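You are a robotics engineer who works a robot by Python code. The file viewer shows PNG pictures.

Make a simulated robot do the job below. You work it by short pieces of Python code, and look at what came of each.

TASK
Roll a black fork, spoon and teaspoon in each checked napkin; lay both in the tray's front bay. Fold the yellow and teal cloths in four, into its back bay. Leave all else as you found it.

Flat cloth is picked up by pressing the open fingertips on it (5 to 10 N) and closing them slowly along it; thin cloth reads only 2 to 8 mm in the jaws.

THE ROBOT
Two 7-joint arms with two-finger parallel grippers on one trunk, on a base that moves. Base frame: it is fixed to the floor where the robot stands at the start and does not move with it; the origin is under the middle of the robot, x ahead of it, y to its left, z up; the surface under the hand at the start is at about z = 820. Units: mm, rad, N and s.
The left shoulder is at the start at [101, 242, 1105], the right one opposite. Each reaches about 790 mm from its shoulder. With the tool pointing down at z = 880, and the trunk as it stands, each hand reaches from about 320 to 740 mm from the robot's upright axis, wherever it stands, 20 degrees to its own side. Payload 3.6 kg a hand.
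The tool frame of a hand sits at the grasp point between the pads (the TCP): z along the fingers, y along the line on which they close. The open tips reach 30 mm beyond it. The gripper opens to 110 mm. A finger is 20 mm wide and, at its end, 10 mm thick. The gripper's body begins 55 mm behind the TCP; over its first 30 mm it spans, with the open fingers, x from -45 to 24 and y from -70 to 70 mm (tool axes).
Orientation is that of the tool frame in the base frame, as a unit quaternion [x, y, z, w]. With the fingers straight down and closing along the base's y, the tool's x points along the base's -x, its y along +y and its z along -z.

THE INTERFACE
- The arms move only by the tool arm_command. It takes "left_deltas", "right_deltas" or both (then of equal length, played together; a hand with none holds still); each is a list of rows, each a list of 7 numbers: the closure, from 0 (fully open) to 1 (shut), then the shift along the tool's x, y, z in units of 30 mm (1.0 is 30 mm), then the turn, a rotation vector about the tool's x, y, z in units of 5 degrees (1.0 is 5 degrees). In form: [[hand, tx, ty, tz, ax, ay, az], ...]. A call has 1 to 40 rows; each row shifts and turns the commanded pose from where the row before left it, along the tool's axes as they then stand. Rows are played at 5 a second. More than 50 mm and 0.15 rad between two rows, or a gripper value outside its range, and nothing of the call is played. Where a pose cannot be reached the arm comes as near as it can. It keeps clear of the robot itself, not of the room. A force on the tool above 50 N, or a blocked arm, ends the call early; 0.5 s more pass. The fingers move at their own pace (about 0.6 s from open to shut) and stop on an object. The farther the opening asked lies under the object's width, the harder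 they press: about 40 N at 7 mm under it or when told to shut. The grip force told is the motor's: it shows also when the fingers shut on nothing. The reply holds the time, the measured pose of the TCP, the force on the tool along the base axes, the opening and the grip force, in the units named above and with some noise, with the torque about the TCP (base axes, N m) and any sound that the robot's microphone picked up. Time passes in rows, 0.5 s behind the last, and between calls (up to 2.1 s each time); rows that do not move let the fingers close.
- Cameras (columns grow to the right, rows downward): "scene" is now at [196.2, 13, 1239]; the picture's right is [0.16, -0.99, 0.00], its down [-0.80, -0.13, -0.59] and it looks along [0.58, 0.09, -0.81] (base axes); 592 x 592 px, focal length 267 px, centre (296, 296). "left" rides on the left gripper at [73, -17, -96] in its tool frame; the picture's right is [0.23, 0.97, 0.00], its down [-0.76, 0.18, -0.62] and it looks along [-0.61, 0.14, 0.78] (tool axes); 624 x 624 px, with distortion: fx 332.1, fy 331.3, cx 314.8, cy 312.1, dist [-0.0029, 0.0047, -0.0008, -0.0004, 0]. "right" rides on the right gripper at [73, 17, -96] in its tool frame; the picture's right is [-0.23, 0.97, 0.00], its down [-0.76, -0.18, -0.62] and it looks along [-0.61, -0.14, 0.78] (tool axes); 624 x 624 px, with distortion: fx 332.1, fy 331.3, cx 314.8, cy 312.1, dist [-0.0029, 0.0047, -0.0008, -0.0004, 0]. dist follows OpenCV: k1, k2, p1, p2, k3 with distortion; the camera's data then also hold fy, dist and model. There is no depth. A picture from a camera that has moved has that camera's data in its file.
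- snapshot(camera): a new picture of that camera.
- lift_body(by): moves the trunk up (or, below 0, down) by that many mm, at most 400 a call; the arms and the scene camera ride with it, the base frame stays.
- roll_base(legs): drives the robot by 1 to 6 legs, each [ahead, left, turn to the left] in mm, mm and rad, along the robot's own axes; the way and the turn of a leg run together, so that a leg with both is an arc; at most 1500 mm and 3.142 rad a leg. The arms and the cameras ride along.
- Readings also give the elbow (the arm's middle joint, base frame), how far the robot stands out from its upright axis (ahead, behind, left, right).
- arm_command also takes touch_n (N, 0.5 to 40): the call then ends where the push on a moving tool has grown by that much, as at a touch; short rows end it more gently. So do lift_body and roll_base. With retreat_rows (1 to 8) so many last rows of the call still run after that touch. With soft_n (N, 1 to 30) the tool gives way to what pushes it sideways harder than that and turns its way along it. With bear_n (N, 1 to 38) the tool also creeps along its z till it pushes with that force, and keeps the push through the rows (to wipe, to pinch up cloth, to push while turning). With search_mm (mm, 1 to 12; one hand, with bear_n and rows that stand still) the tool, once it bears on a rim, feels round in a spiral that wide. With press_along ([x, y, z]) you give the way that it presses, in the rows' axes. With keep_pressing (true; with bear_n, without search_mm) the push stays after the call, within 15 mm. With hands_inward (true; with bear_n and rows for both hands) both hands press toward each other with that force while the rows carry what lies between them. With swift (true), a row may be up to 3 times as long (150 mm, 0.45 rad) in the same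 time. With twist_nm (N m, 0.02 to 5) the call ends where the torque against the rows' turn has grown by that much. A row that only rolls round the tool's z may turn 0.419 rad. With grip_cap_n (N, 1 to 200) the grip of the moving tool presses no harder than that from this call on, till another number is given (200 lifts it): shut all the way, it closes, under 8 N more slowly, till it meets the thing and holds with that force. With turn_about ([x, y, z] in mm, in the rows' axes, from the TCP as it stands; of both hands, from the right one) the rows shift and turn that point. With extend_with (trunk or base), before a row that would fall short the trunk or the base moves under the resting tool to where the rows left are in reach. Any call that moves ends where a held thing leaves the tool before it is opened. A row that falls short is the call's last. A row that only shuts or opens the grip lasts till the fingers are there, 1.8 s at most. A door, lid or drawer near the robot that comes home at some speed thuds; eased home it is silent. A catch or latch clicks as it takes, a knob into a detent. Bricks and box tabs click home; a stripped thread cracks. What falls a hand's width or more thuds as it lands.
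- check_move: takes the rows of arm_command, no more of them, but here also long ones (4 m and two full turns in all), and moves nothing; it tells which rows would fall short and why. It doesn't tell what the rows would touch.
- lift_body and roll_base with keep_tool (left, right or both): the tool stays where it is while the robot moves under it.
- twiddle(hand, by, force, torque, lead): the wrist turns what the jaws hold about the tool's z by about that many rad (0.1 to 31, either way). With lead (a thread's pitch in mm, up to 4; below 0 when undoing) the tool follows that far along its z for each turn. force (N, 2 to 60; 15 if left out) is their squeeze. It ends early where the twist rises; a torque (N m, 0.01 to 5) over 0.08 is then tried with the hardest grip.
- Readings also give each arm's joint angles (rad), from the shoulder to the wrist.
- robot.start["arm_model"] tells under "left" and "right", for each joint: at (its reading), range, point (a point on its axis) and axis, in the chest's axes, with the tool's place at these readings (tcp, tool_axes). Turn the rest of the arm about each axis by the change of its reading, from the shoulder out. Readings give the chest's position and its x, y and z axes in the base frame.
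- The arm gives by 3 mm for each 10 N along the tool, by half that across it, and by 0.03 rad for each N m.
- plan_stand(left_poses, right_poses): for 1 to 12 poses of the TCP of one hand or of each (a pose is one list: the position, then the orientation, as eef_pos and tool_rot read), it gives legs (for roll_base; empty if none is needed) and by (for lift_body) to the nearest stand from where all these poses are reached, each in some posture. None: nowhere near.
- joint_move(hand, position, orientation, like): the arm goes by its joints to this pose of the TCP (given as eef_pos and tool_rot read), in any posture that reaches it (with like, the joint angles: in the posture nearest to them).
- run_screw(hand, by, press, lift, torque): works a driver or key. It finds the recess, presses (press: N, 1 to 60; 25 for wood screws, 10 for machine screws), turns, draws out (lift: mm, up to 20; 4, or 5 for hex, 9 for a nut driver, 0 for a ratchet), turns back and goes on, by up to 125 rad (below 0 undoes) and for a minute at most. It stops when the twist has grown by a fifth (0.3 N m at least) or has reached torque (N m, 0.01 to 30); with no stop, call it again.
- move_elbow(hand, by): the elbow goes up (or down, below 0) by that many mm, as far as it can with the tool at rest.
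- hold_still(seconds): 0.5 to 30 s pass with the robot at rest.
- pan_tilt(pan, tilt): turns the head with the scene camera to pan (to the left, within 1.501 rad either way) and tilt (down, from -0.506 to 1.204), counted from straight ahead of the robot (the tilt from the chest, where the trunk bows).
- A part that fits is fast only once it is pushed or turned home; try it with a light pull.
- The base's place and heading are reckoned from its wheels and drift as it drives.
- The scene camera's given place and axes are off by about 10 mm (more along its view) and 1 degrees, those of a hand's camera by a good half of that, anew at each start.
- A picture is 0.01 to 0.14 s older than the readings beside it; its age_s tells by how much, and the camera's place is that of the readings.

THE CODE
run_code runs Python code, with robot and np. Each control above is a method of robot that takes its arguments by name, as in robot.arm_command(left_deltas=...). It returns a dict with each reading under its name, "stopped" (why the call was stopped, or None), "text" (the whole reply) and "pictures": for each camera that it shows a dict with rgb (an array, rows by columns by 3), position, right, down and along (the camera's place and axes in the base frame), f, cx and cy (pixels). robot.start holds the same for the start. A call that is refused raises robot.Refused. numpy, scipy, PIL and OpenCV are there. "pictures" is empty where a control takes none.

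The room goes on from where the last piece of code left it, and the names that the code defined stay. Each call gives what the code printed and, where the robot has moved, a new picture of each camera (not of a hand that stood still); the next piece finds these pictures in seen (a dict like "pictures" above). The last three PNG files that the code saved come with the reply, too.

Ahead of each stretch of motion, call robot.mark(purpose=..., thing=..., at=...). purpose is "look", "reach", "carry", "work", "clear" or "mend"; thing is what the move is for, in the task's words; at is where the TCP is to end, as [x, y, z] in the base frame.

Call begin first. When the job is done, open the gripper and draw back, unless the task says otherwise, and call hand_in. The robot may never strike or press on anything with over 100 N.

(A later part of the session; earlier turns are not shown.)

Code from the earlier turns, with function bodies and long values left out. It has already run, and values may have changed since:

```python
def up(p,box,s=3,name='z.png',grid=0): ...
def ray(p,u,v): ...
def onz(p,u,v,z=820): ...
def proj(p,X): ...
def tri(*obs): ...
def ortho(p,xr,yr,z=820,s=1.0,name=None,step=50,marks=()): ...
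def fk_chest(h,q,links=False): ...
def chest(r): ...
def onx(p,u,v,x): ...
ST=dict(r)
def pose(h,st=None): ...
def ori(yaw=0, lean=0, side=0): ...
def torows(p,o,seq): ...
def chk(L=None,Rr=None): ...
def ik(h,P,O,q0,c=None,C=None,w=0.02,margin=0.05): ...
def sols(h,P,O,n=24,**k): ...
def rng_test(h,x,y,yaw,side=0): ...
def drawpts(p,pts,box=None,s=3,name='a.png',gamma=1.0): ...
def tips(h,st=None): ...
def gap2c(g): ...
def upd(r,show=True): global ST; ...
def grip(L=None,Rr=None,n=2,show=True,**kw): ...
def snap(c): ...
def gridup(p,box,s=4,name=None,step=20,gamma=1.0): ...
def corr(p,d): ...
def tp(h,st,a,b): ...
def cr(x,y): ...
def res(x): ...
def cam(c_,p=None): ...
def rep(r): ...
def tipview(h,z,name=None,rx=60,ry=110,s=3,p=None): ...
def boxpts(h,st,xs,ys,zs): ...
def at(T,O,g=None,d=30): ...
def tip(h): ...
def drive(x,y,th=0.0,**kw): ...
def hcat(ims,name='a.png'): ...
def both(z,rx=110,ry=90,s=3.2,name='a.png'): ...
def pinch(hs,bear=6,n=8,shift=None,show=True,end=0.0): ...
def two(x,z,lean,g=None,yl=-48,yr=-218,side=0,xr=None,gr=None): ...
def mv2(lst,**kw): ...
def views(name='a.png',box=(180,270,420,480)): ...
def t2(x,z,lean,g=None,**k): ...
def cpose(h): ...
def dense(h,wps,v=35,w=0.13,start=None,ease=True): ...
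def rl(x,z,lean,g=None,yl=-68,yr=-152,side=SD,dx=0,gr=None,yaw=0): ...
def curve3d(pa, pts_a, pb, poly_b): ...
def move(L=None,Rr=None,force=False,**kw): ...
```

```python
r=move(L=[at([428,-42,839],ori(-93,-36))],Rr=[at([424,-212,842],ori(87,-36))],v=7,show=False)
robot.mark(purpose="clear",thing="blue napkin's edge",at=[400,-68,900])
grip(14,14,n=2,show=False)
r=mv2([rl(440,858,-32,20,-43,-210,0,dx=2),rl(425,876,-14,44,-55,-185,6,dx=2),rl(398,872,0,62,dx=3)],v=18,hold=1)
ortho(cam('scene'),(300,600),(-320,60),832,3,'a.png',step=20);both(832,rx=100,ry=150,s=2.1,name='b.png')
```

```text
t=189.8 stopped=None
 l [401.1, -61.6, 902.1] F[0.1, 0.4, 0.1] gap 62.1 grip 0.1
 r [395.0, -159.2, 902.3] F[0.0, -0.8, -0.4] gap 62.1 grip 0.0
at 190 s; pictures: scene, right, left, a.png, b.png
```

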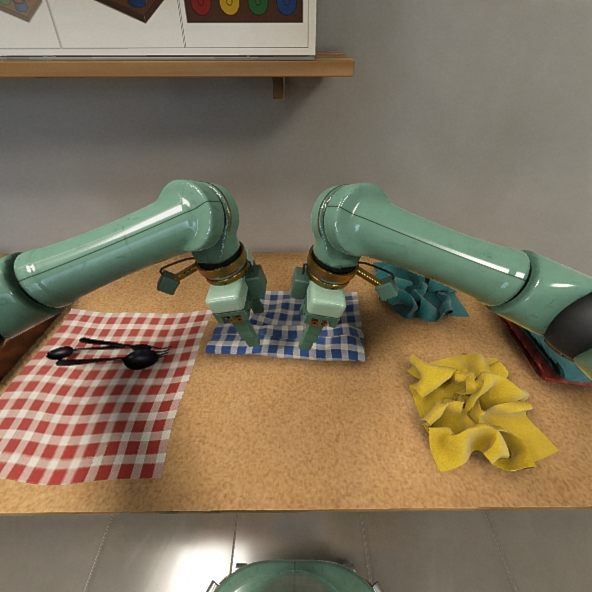

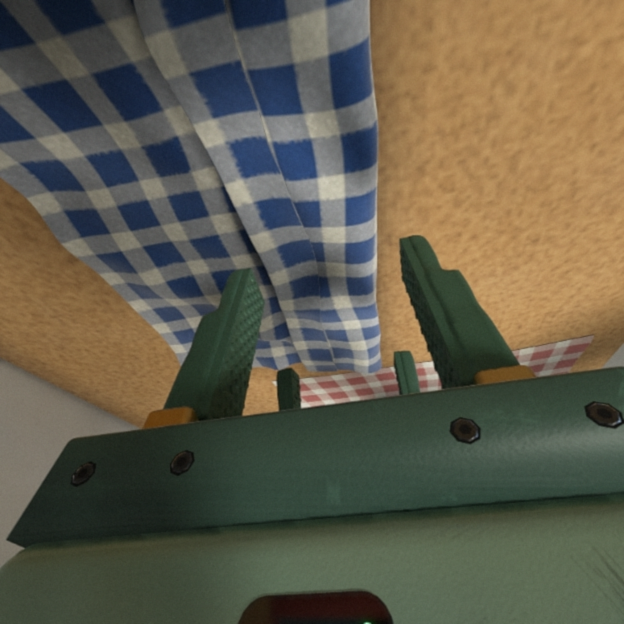

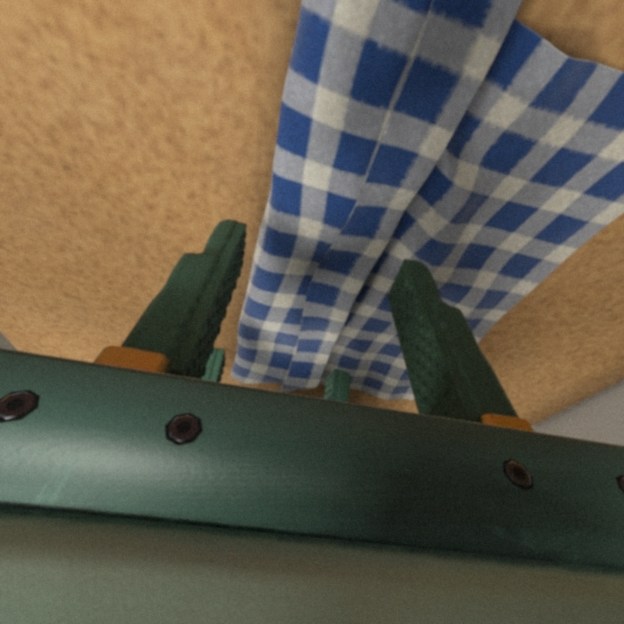

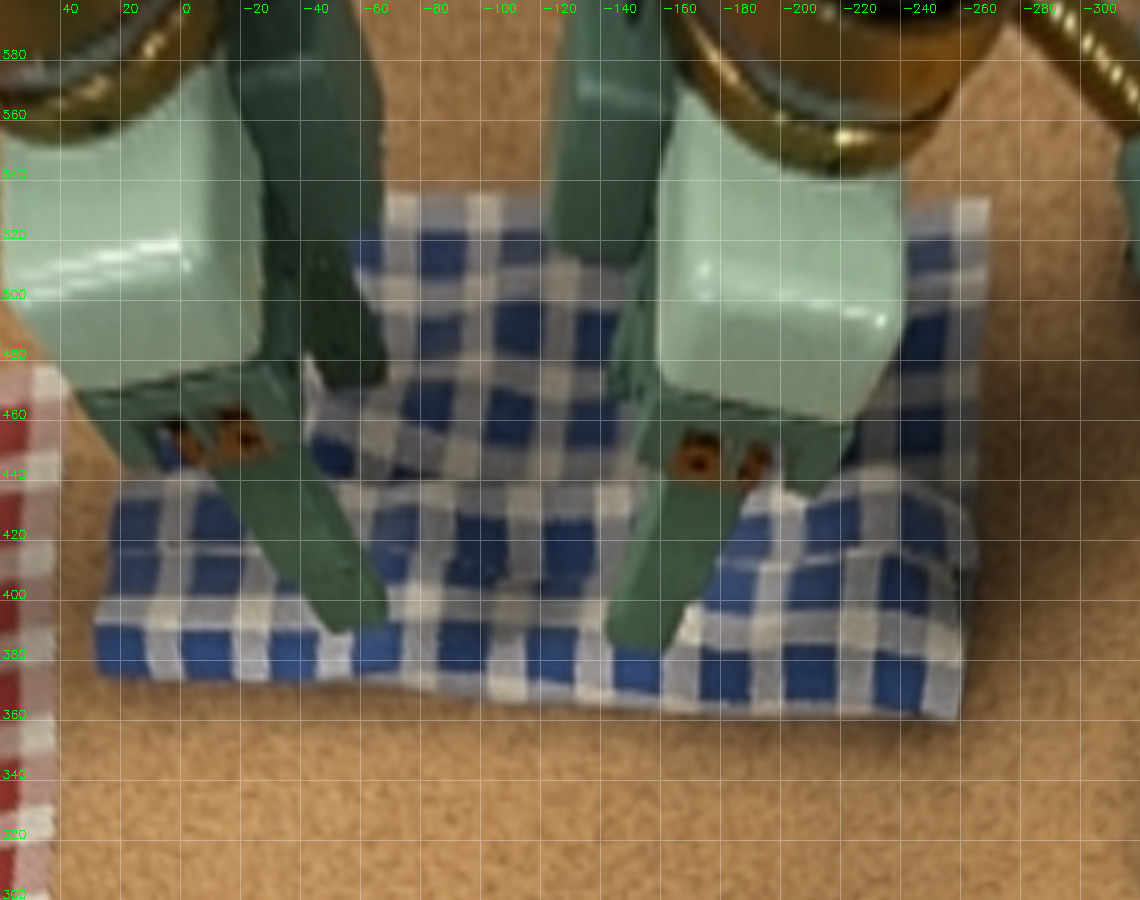

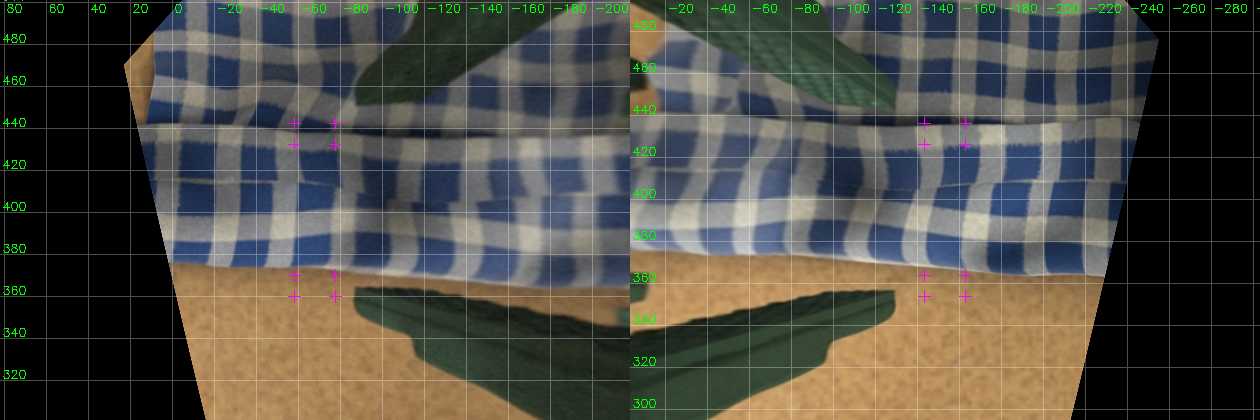

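```python
robot.mark(purpose="reach",thing="blue napkin's bundle at the handles",at=[388,-117,852])
OG=ori(87,3)
r=move(L=[at([400,-10,880],ori(-92,0,-8),40),at([400,25,880],ori(-92,0,-5),40)],Rr=[at([390,-128,858],ori(88,2,4),50),at([388,-117,838],OG,48)],v=16,show=False)
r=move(Rr=[at([388,-117,820.5],OG,48)],v=4,touch_n=3)
print(tip('right'))
```

```text
t=193.2 stopped=stopped in row 5 (right hand): the force on the tool changed by as much as was asked; the commanded pose now lies on the row's line, as far along as the tool got
 l [399.6, 27.1, 910.1] F[-0.5, 0.6, 0.2] gap 38.9 grip 0.0
 r [386.4, -116.6, 857.3] F[0.3, -0.2, 0.2] gap 49.0 grip 0.2
[ 387.84414155 -116.55498312  827.33481305]
at 193 s; pictures: scene, right, left
```

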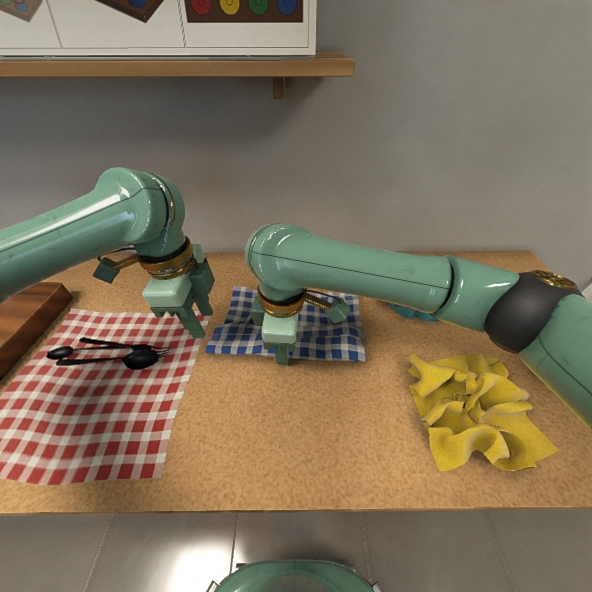

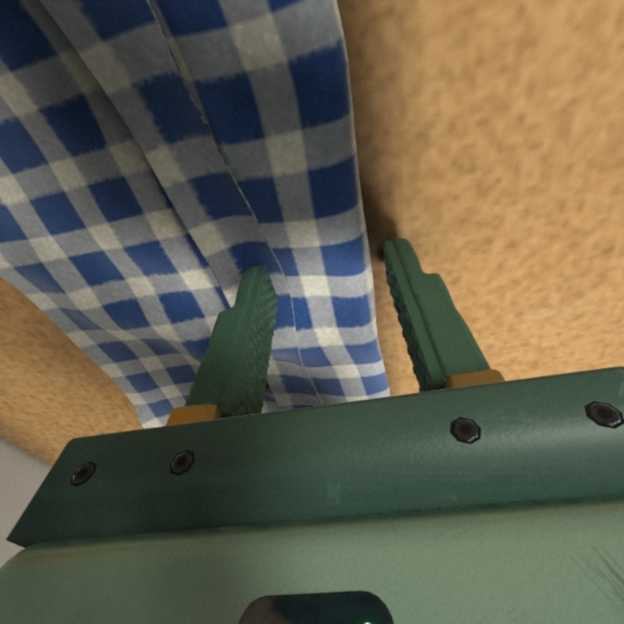

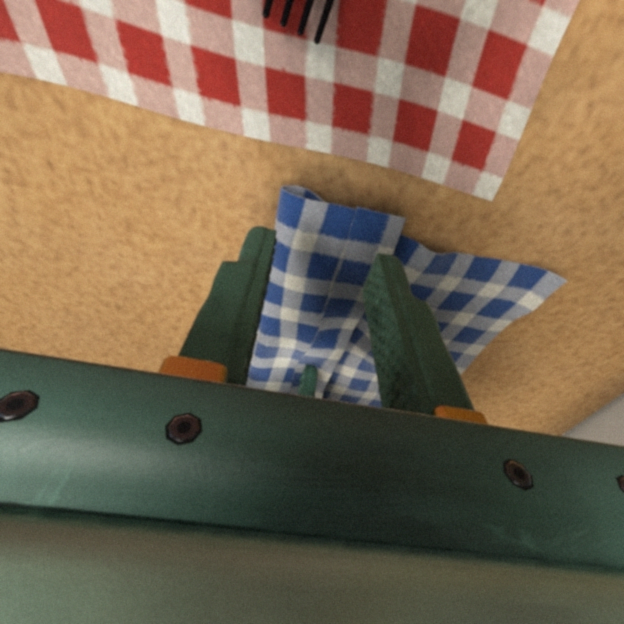

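```python
r=move(Rr=[at([390,-117,831],OG,52),at([393,-117,830],OG,58)],v=4,show=False)
r=move(Rr=[at([393,-117,819.5],OG,58)],v=3,touch_n=5)
print(tip('right'))
```

```text
t=195.3 stopped=None
 l [399.7, 27.1, 910.0] F[-0.1, 0.3, 0.4] gap 38.9 grip 0.1
 r [391.9, -117.4, 851.1] F[2.5, -0.8, 3.5] gap 58.3 grip 1.4
[ 393.6373952  -117.48546239  821.15047322]
at 195 s; pictures: scene, right
```

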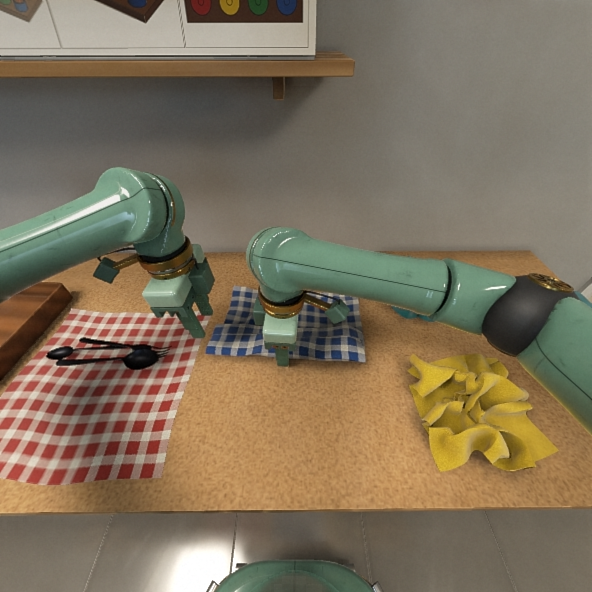

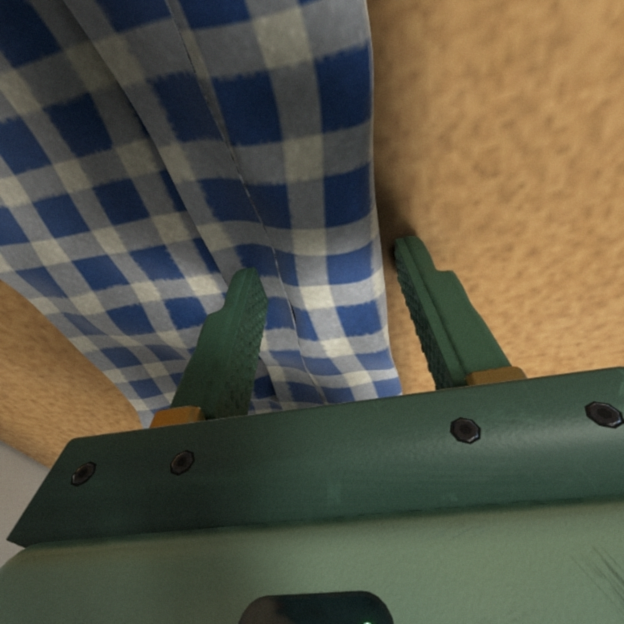

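```python
robot.mark(purpose="work",thing="roll the blue napkin",at=[398,-117,852])
r=move(Rr=[at([398,-117,821],ori(87,2),26),at([399,-117,821],ori(87,1),0)],v=1.0,hold=3,grip_cap_n=13)
views(box=(170,270,410,450))
```

```text
t=197.8 stopped=None
 l [399.6, 27.2, 910.1] F[-0.1, 0.4, 0.1] gap 38.9 grip 0.1
 r [398.1, -115.8, 853.0] F[0.8, 0.0, 4.6] gap 24.9 grip 3.4
at 198 s; pictures: scene, right, a.png
```

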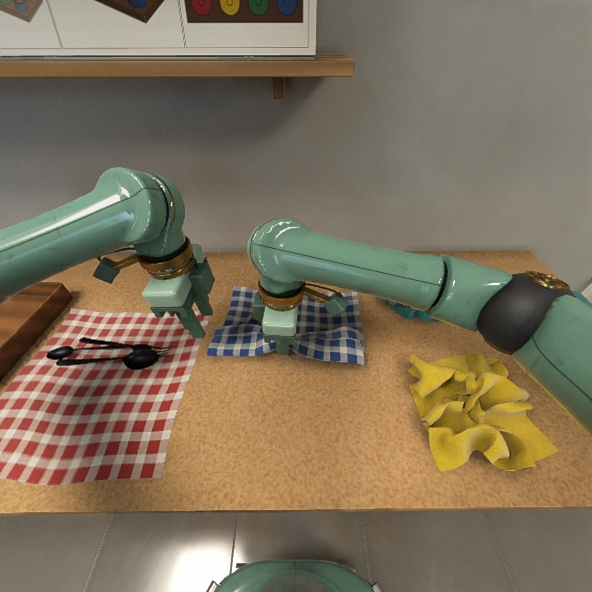

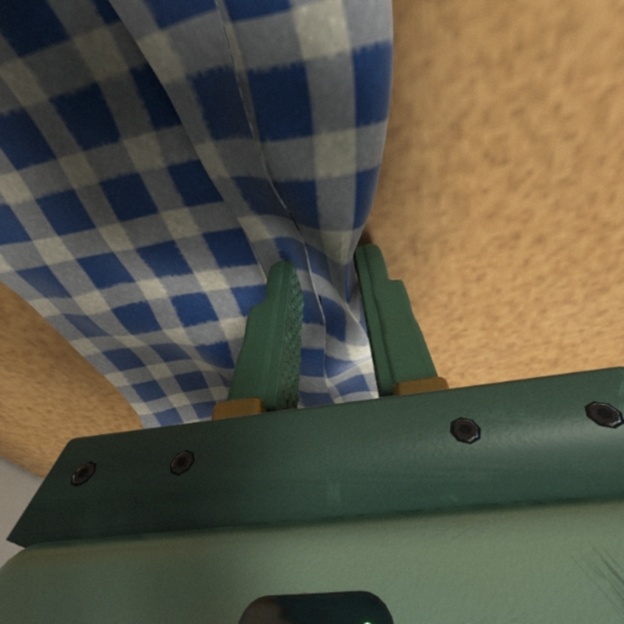

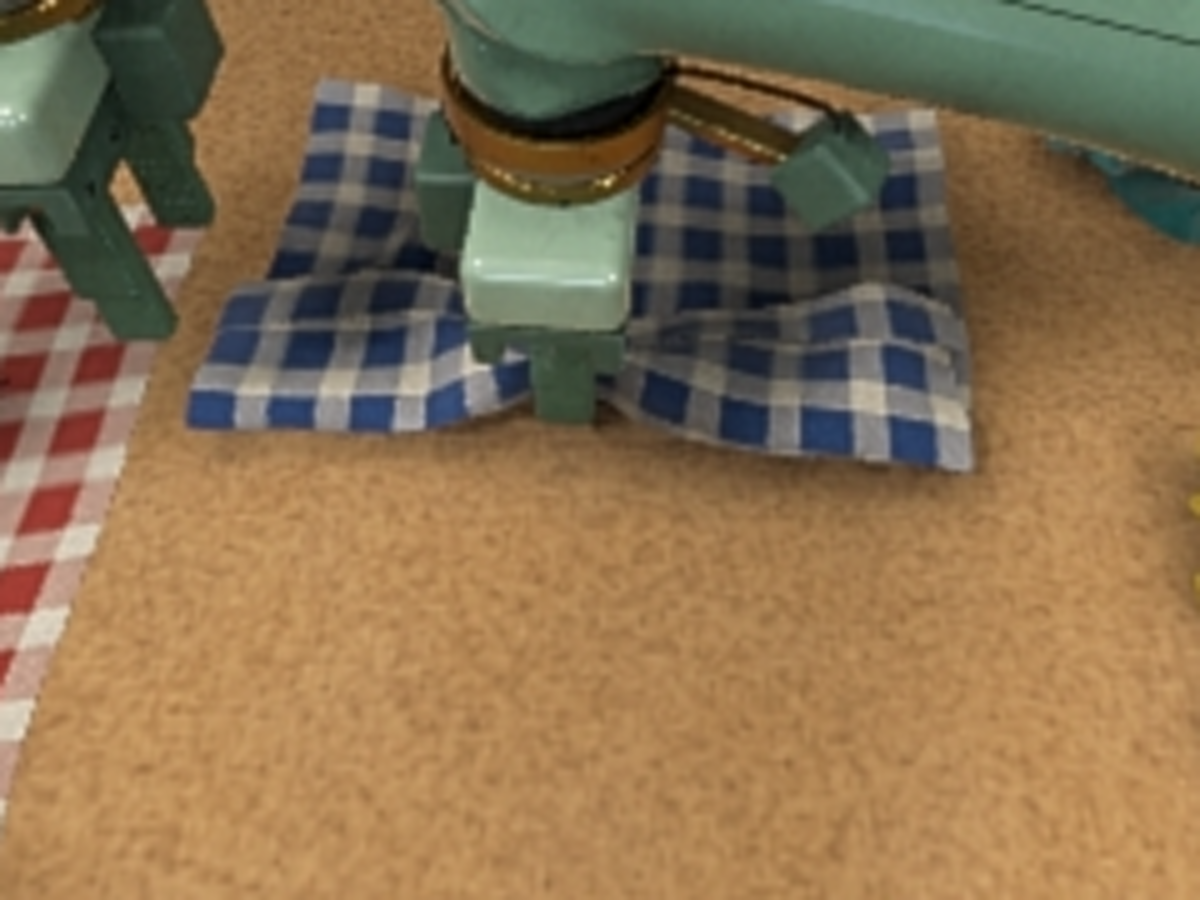

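```python
r=grip(Rr=0,n=4)
```

```text
t=200.6 stopped=None
 l [399.8, 27.2, 910.0] F[-0.1, 0.4, 0.1] gap 38.9 grip 0.0
 r [398.2, -116.0, 851.6] F[1.9, -0.3, 1.6] gap 11.3 grip 14.0
at 201 s; pictures: scene, right
```

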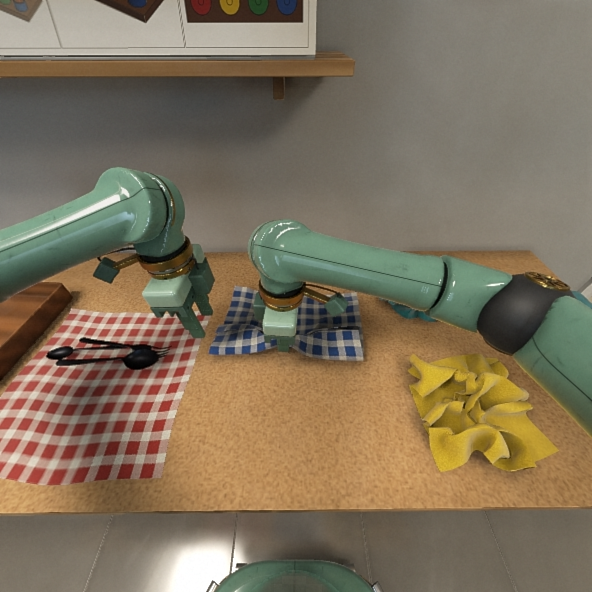

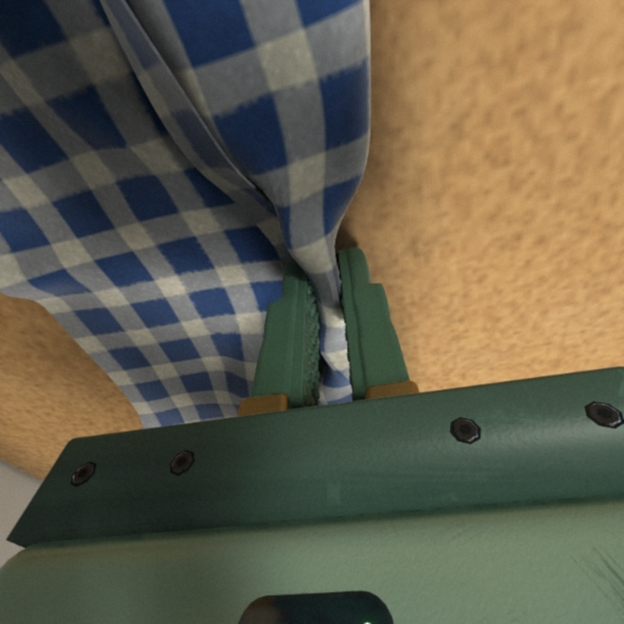

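```python
r=move(Rr=[at([399,-116,828],ori(87,0))],v=5,show=False)
drive(-22,-132.4,0.0,keep_tool='both')
r=move(Rr=[at([404,-116,846],ori(87,-16)),at([424,-117,856],ori(87,-36))],v=10,w=0.1,hold=3)
views(box=(160,290,430,480))
```

```text
t=204.0 stopped=None
 l [397.4, 28.7, 909.6] F[0.1, 0.4, 0.2] gap 38.9 grip 0.1
 r [396.0, -115.0, 858.0] F[0.2, -0.4, -0.6] gap 11.3 grip 13.2
[-28.6, -135.2, 0.007]
t=206.3 stopped=None
 l [396.9, 28.7, 909.8] F[0.0, 0.1, 0.1] gap 38.9 grip 0.1
 r [440.6, -117.5, 880.8] F[-1.1, 0.1, -0.9] gap 2.3 grip 13.0
at 206 s; pictures: scene, right, a.png
```

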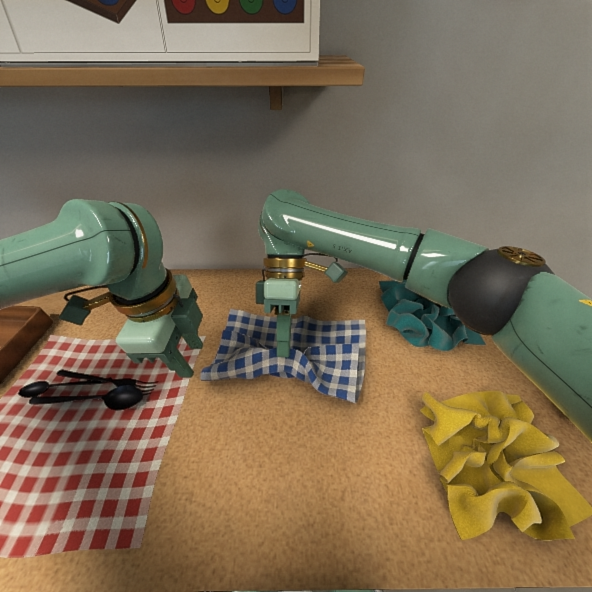

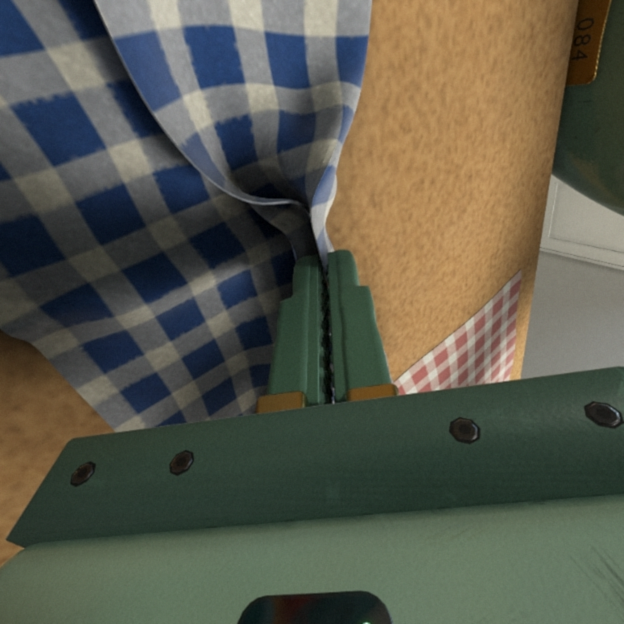

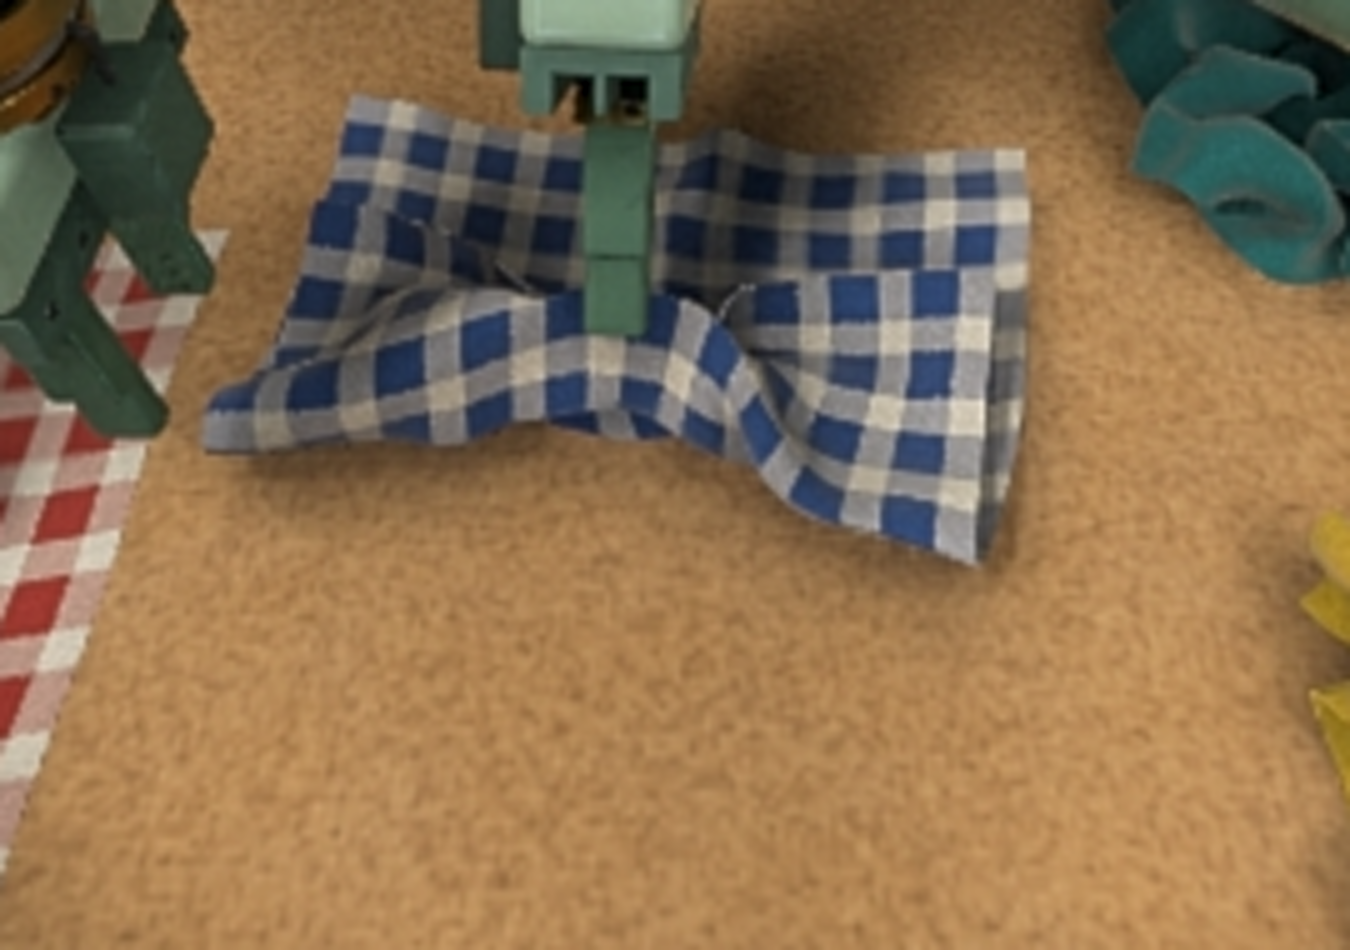

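```python
robot.mark(purpose="mend",thing="lay the blue napkin's fold back",at=[368,-116,858])
r=move(Rr=[at([398,-116,850],ori(87,-15)),at([374,-116,836],ori(87,8)),at([366,-116,828],ori(87,15))],v=12,show=False)
grip(Rr=16,n=2,show=False,grip_cap_n=20)
robot.mark(purpose="reach",thing="far edge of the blue napkin",at=[500,-215,900])
r=move(L=[at([410,30,885],ori(-92,0,-5),44),at([450,20,890],ori(-92,0,-3),44),at([490,15,890],ori(-92,0,0),44)],Rr=[at([352,-118,850],ori(87,14),22),at([400,-190,885],ori(89,4),40),at([490,-250,890],ori(90,0),44)],v=24,hold=1)
ortho(cam('scene'),(300,600),(-320,60),826,3,'a.png',step=20);both(824,rx=140,ry=150,s=2.1,name='b.png')
```

```text
t=212.4 stopped=None
 l [489.5, 14.6, 920.4] F[-0.2, 0.3, 0.1] gap 44.1 grip 0.1
 r [488.8, -250.7, 916.1] F[-0.2, -0.2, -0.2] gap 44.7 grip 0.2
at 212 s; pictures: scene, right, left, a.png, b.png
```

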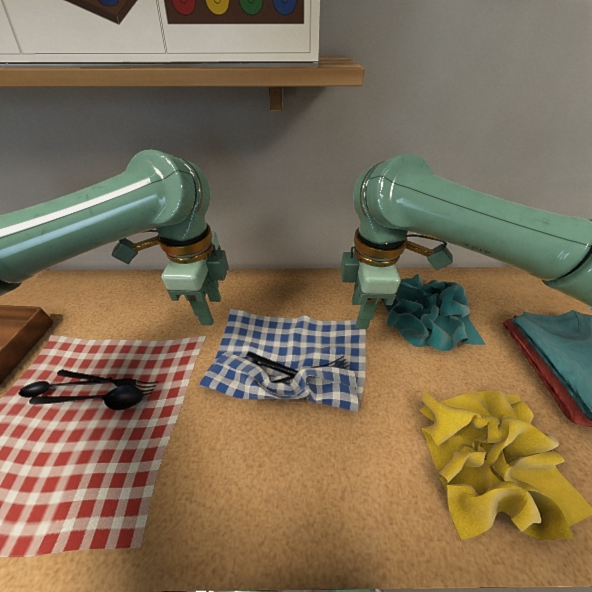

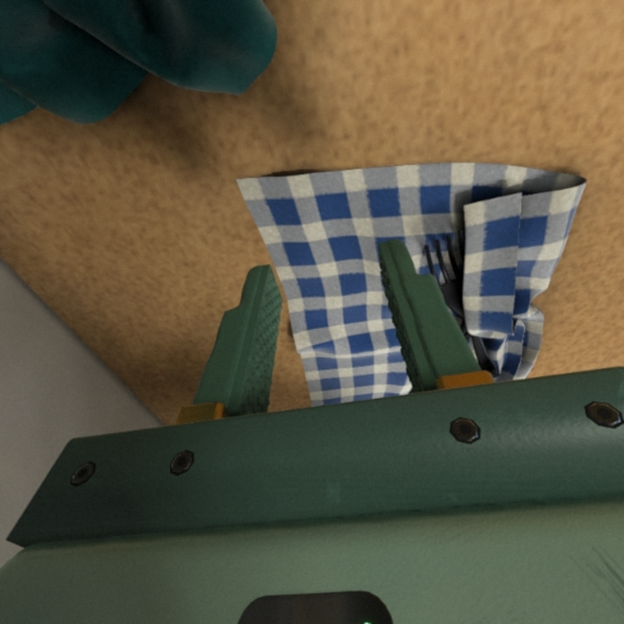

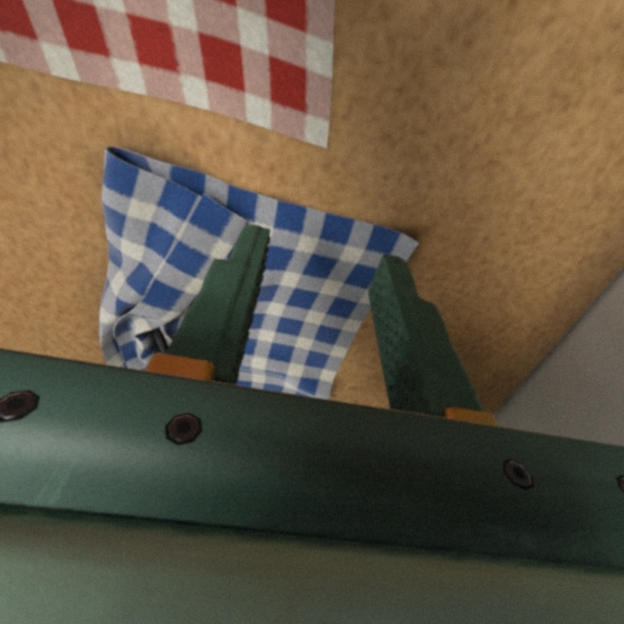

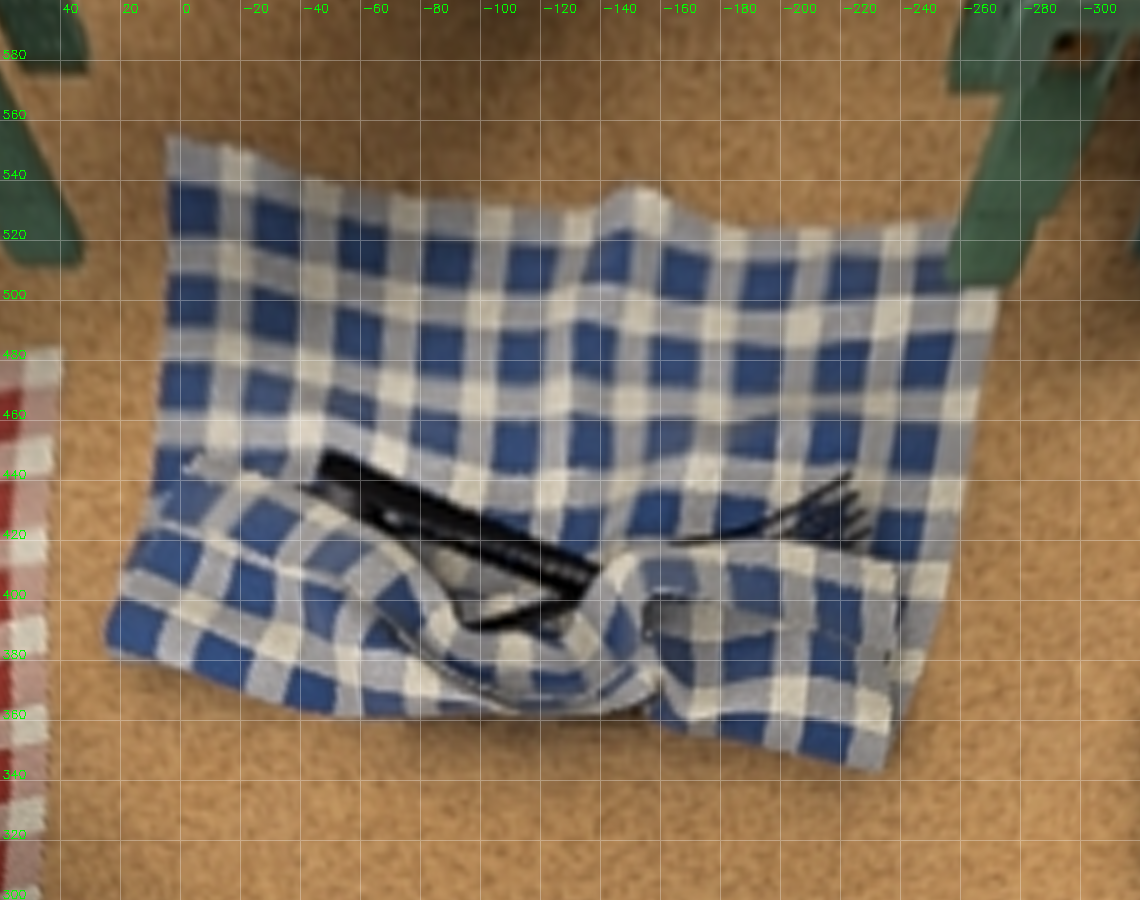

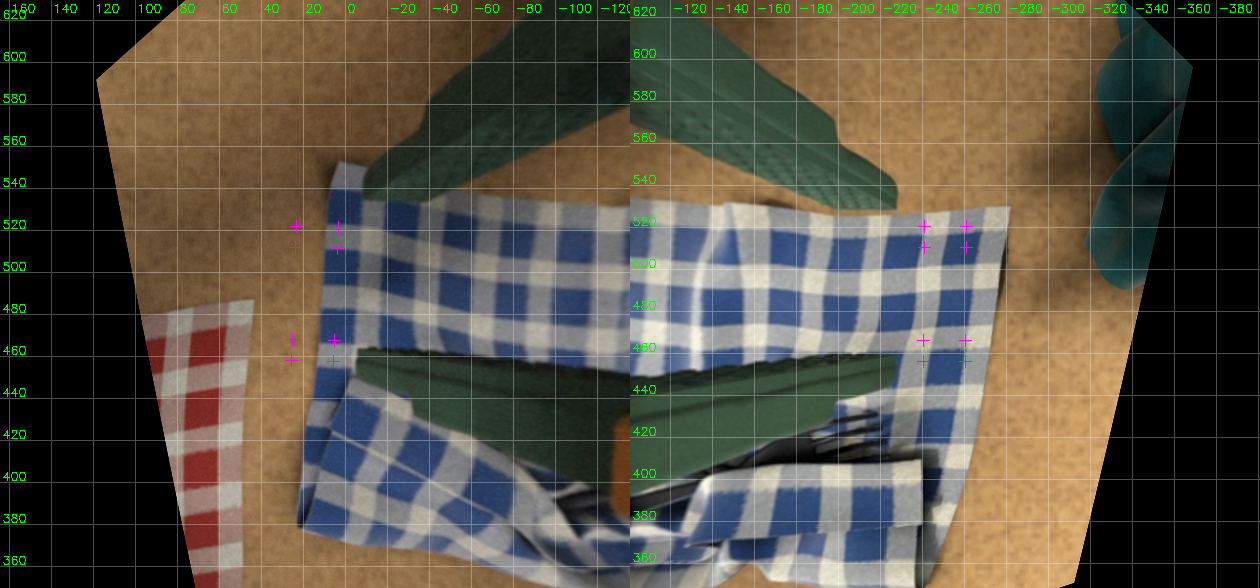

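```python
Sa,La,Ra=cam('scene'),cam('left'),cam('right')
gridup(Sa,(195,335,375,420),7.5,'a.png',10,0.8)
gridup(Ra,(400,160,600,390),5,'b.png',20,0.7)
gridup(La,(85,135,270,375),4.6,'c.png',20,0.7)
```

```text
at 212 s; pictures: a.png, b.png, c.png
```

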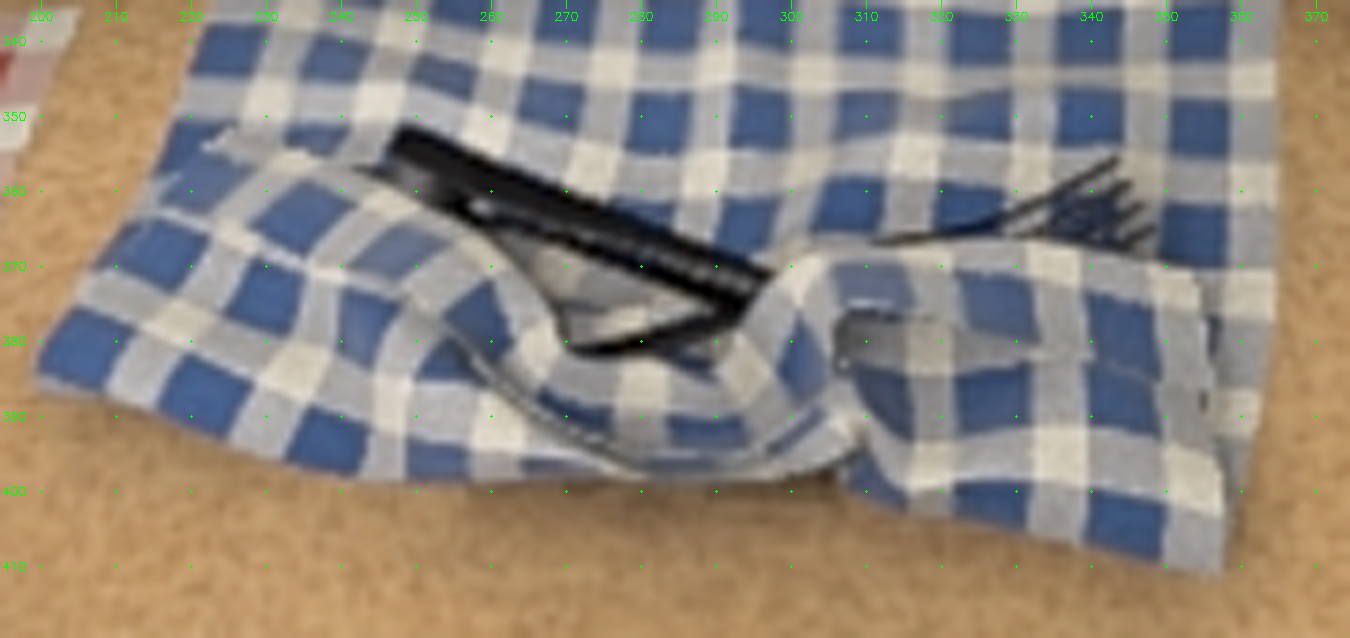

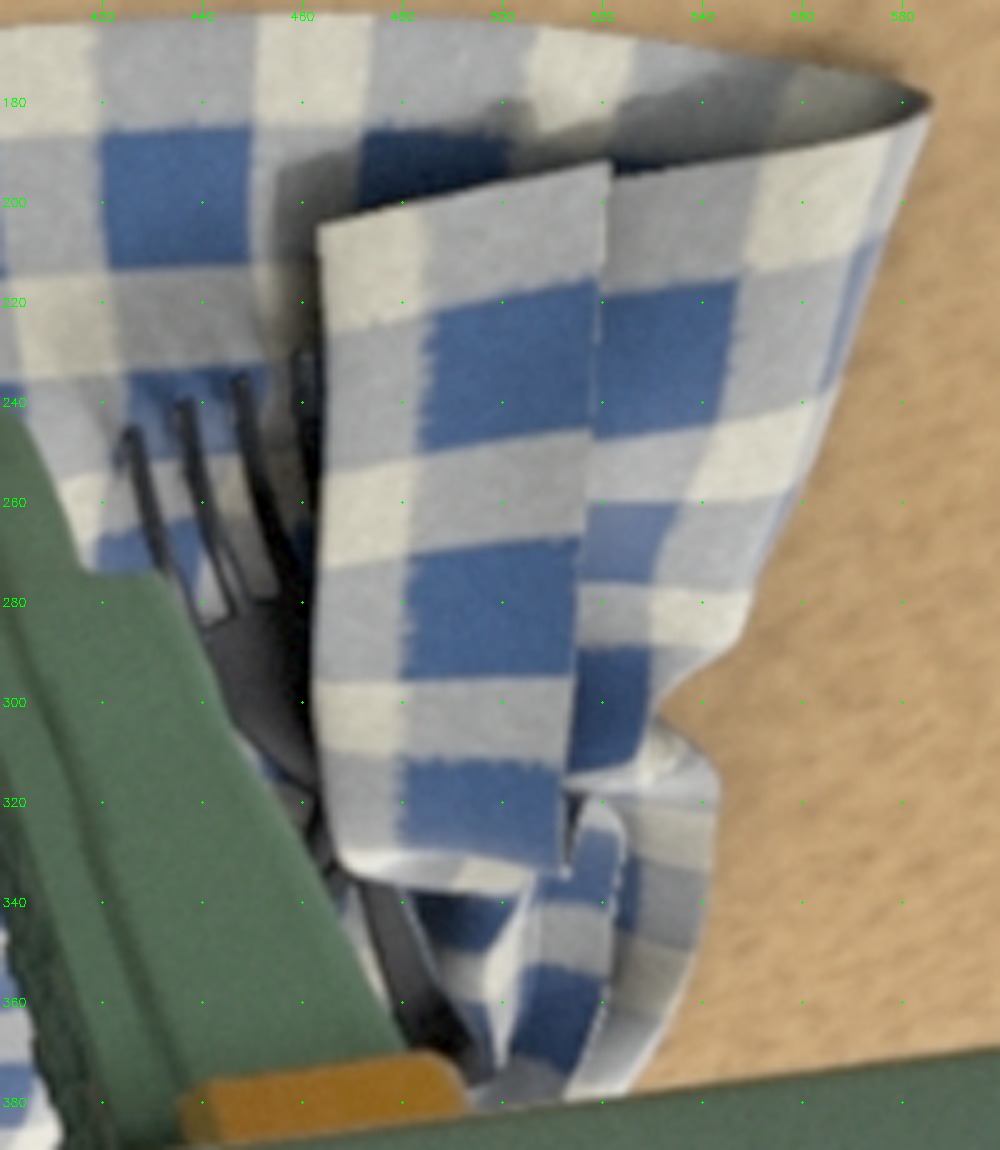

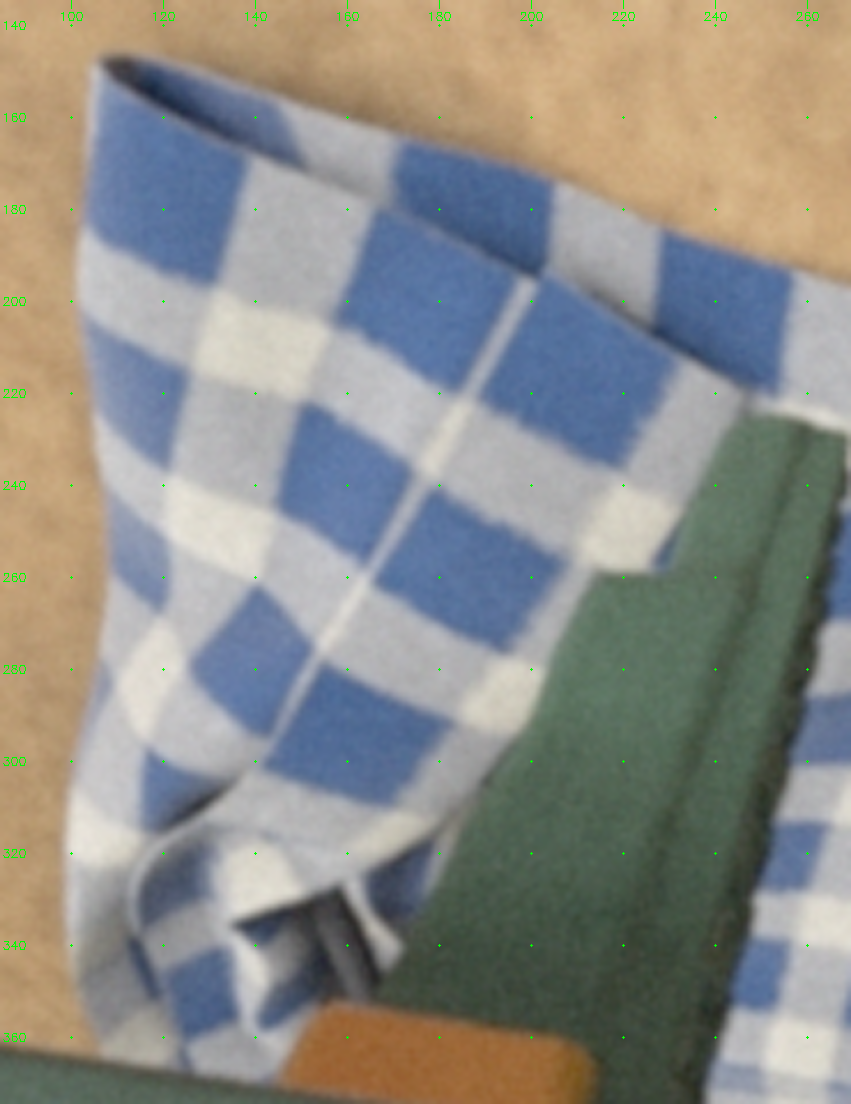

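```python
robot.mark(purpose="mend",thing="middle of the blue napkin's flap",at=[364,-112,858])
r=move(L=[at([505,5,880],ori(-96,0),44),at([515,0,875],ori(-98,0),44)],Rr=[at([385,-135,872],ori(88,0),36),at([364,-112,850],ori(88,0),34)],v=24,show=False)
r=move(Rr=[at([364,-112,827.5],ori(88,0),34)],v=8,show=False)
r=grip(Rr=0,n=5)
if 1<ST['right_finger_gap']<5:
    r=move(Rr=[at([378,-112,850],ori(86,-10)),at([405,-114,853],ori(82,-24)),at([420,-116,843],ori(80,-30))],v=10,hold=1)
views(box=(170,290,410,450))
```

```text
t=218.2 stopped=None
 l [515.0, -0.0, 904.7] F[0.3, 0.2, 0.4] gap 44.1 grip 0.1
 r [364.3, -112.1, 858.5] F[-0.9, -0.1, 1.5] gap 2.6 grip 20.6
t=220.5 stopped=None
 l [515.1, -0.0, 904.6] F[0.0, 0.1, 0.2] gap 44.1 grip 0.1
 r [435.1, -117.1, 868.4] F[-1.2, 0.0, -0.2] gap 2.3 grip 19.9
at 221 s; pictures: scene, right, left, a.png
```

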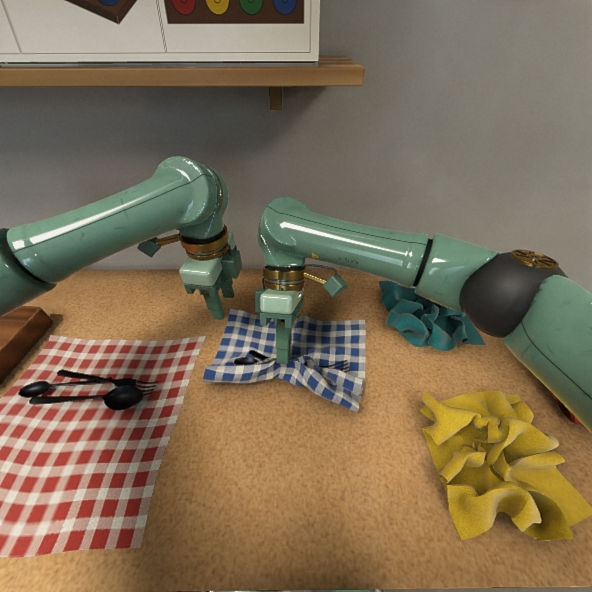

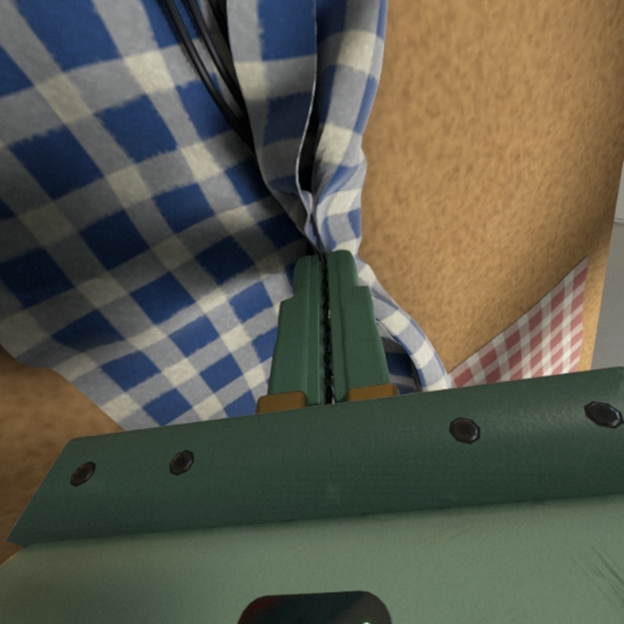

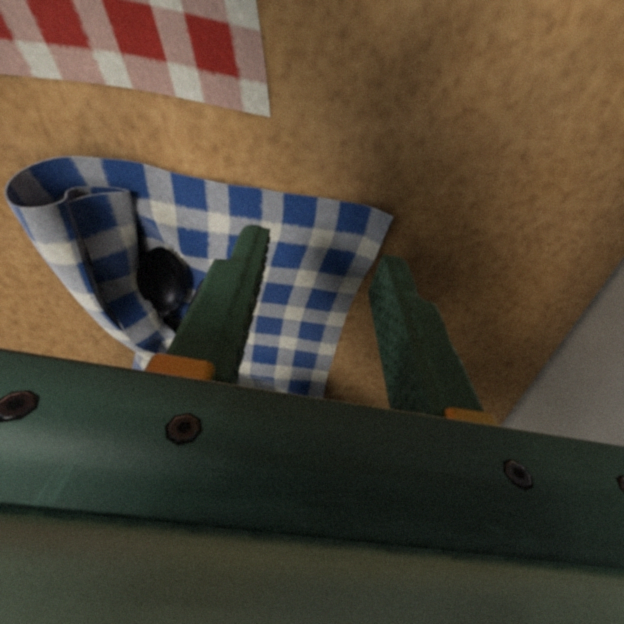

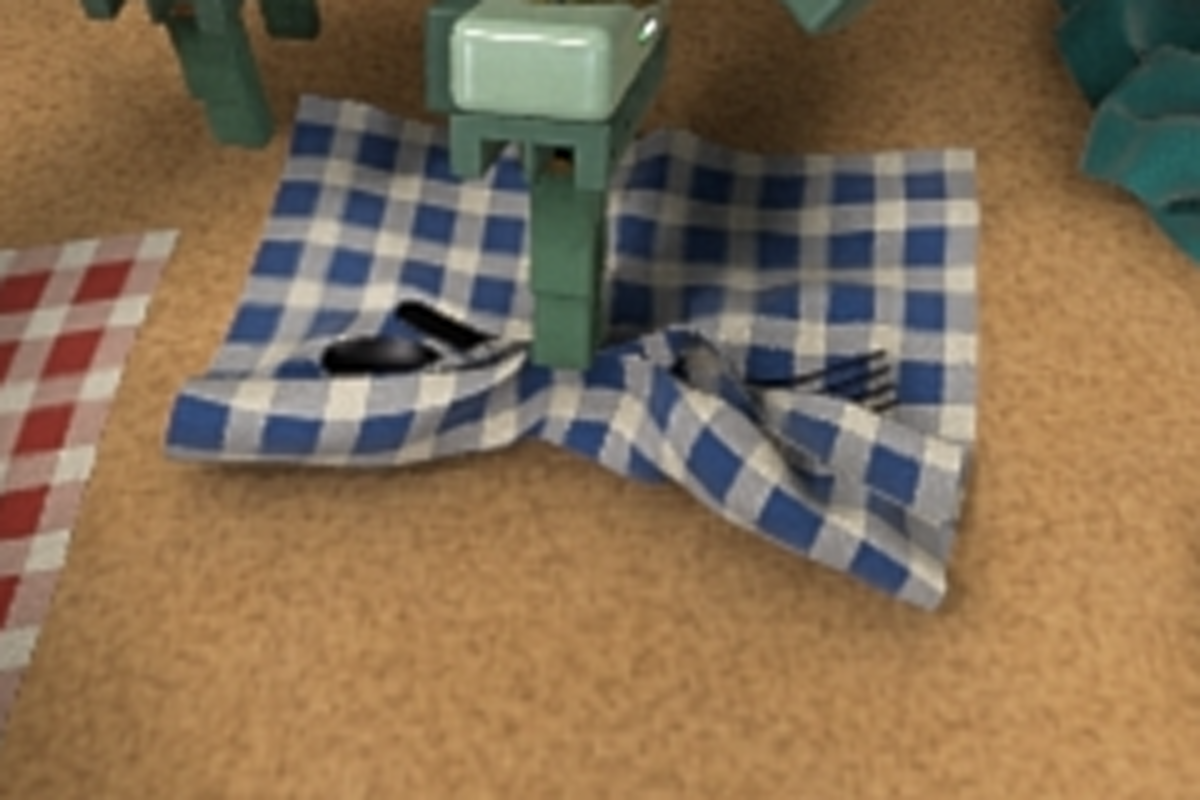

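```python
robot.mark(purpose="mend",thing="open the blue napkin's flap",at=[320,-112,858])
r=move(Rr=[at([400,-114,862],ori(84,-16)),at([355,-112,858],ori(87,0)),at([322,-110,830],ori(87,5))],v=14,show=False)
grip(Rr=16,n=2,show=False)
robot.mark(purpose="reach",thing="far edge of the blue napkin",at=[500,-235,870])
r=move(L=[at([516,-5,870],ori(-98,0),44),at([516,-15,860],ori(-98,0),44),at([516,-28,845],ori(-98,0),44)],Rr=[at([318,-112,858],ori(87,5),22),at([420,-200,880],ori(89,2),40),at([500,-235,845],ori(90,0),44)],v=24,hold=1)
ortho(cam('scene'),(250,600),(-320,60),823,3,'a.png',step=20);both(821,rx=120,ry=100,s=2.9,name='b.png')
```

```text
t=226.7 stopped=None
 l [516.6, -28.2, 874.5] F[0.0, 0.1, 0.3] gap 44.1 grip 0.1
 r [500.6, -235.7, 875.7] F[-0.1, -0.2, -0.2] gap 44.1 grip 0.1
at 227 s; pictures: scene, right, left, a.png, b.png
```

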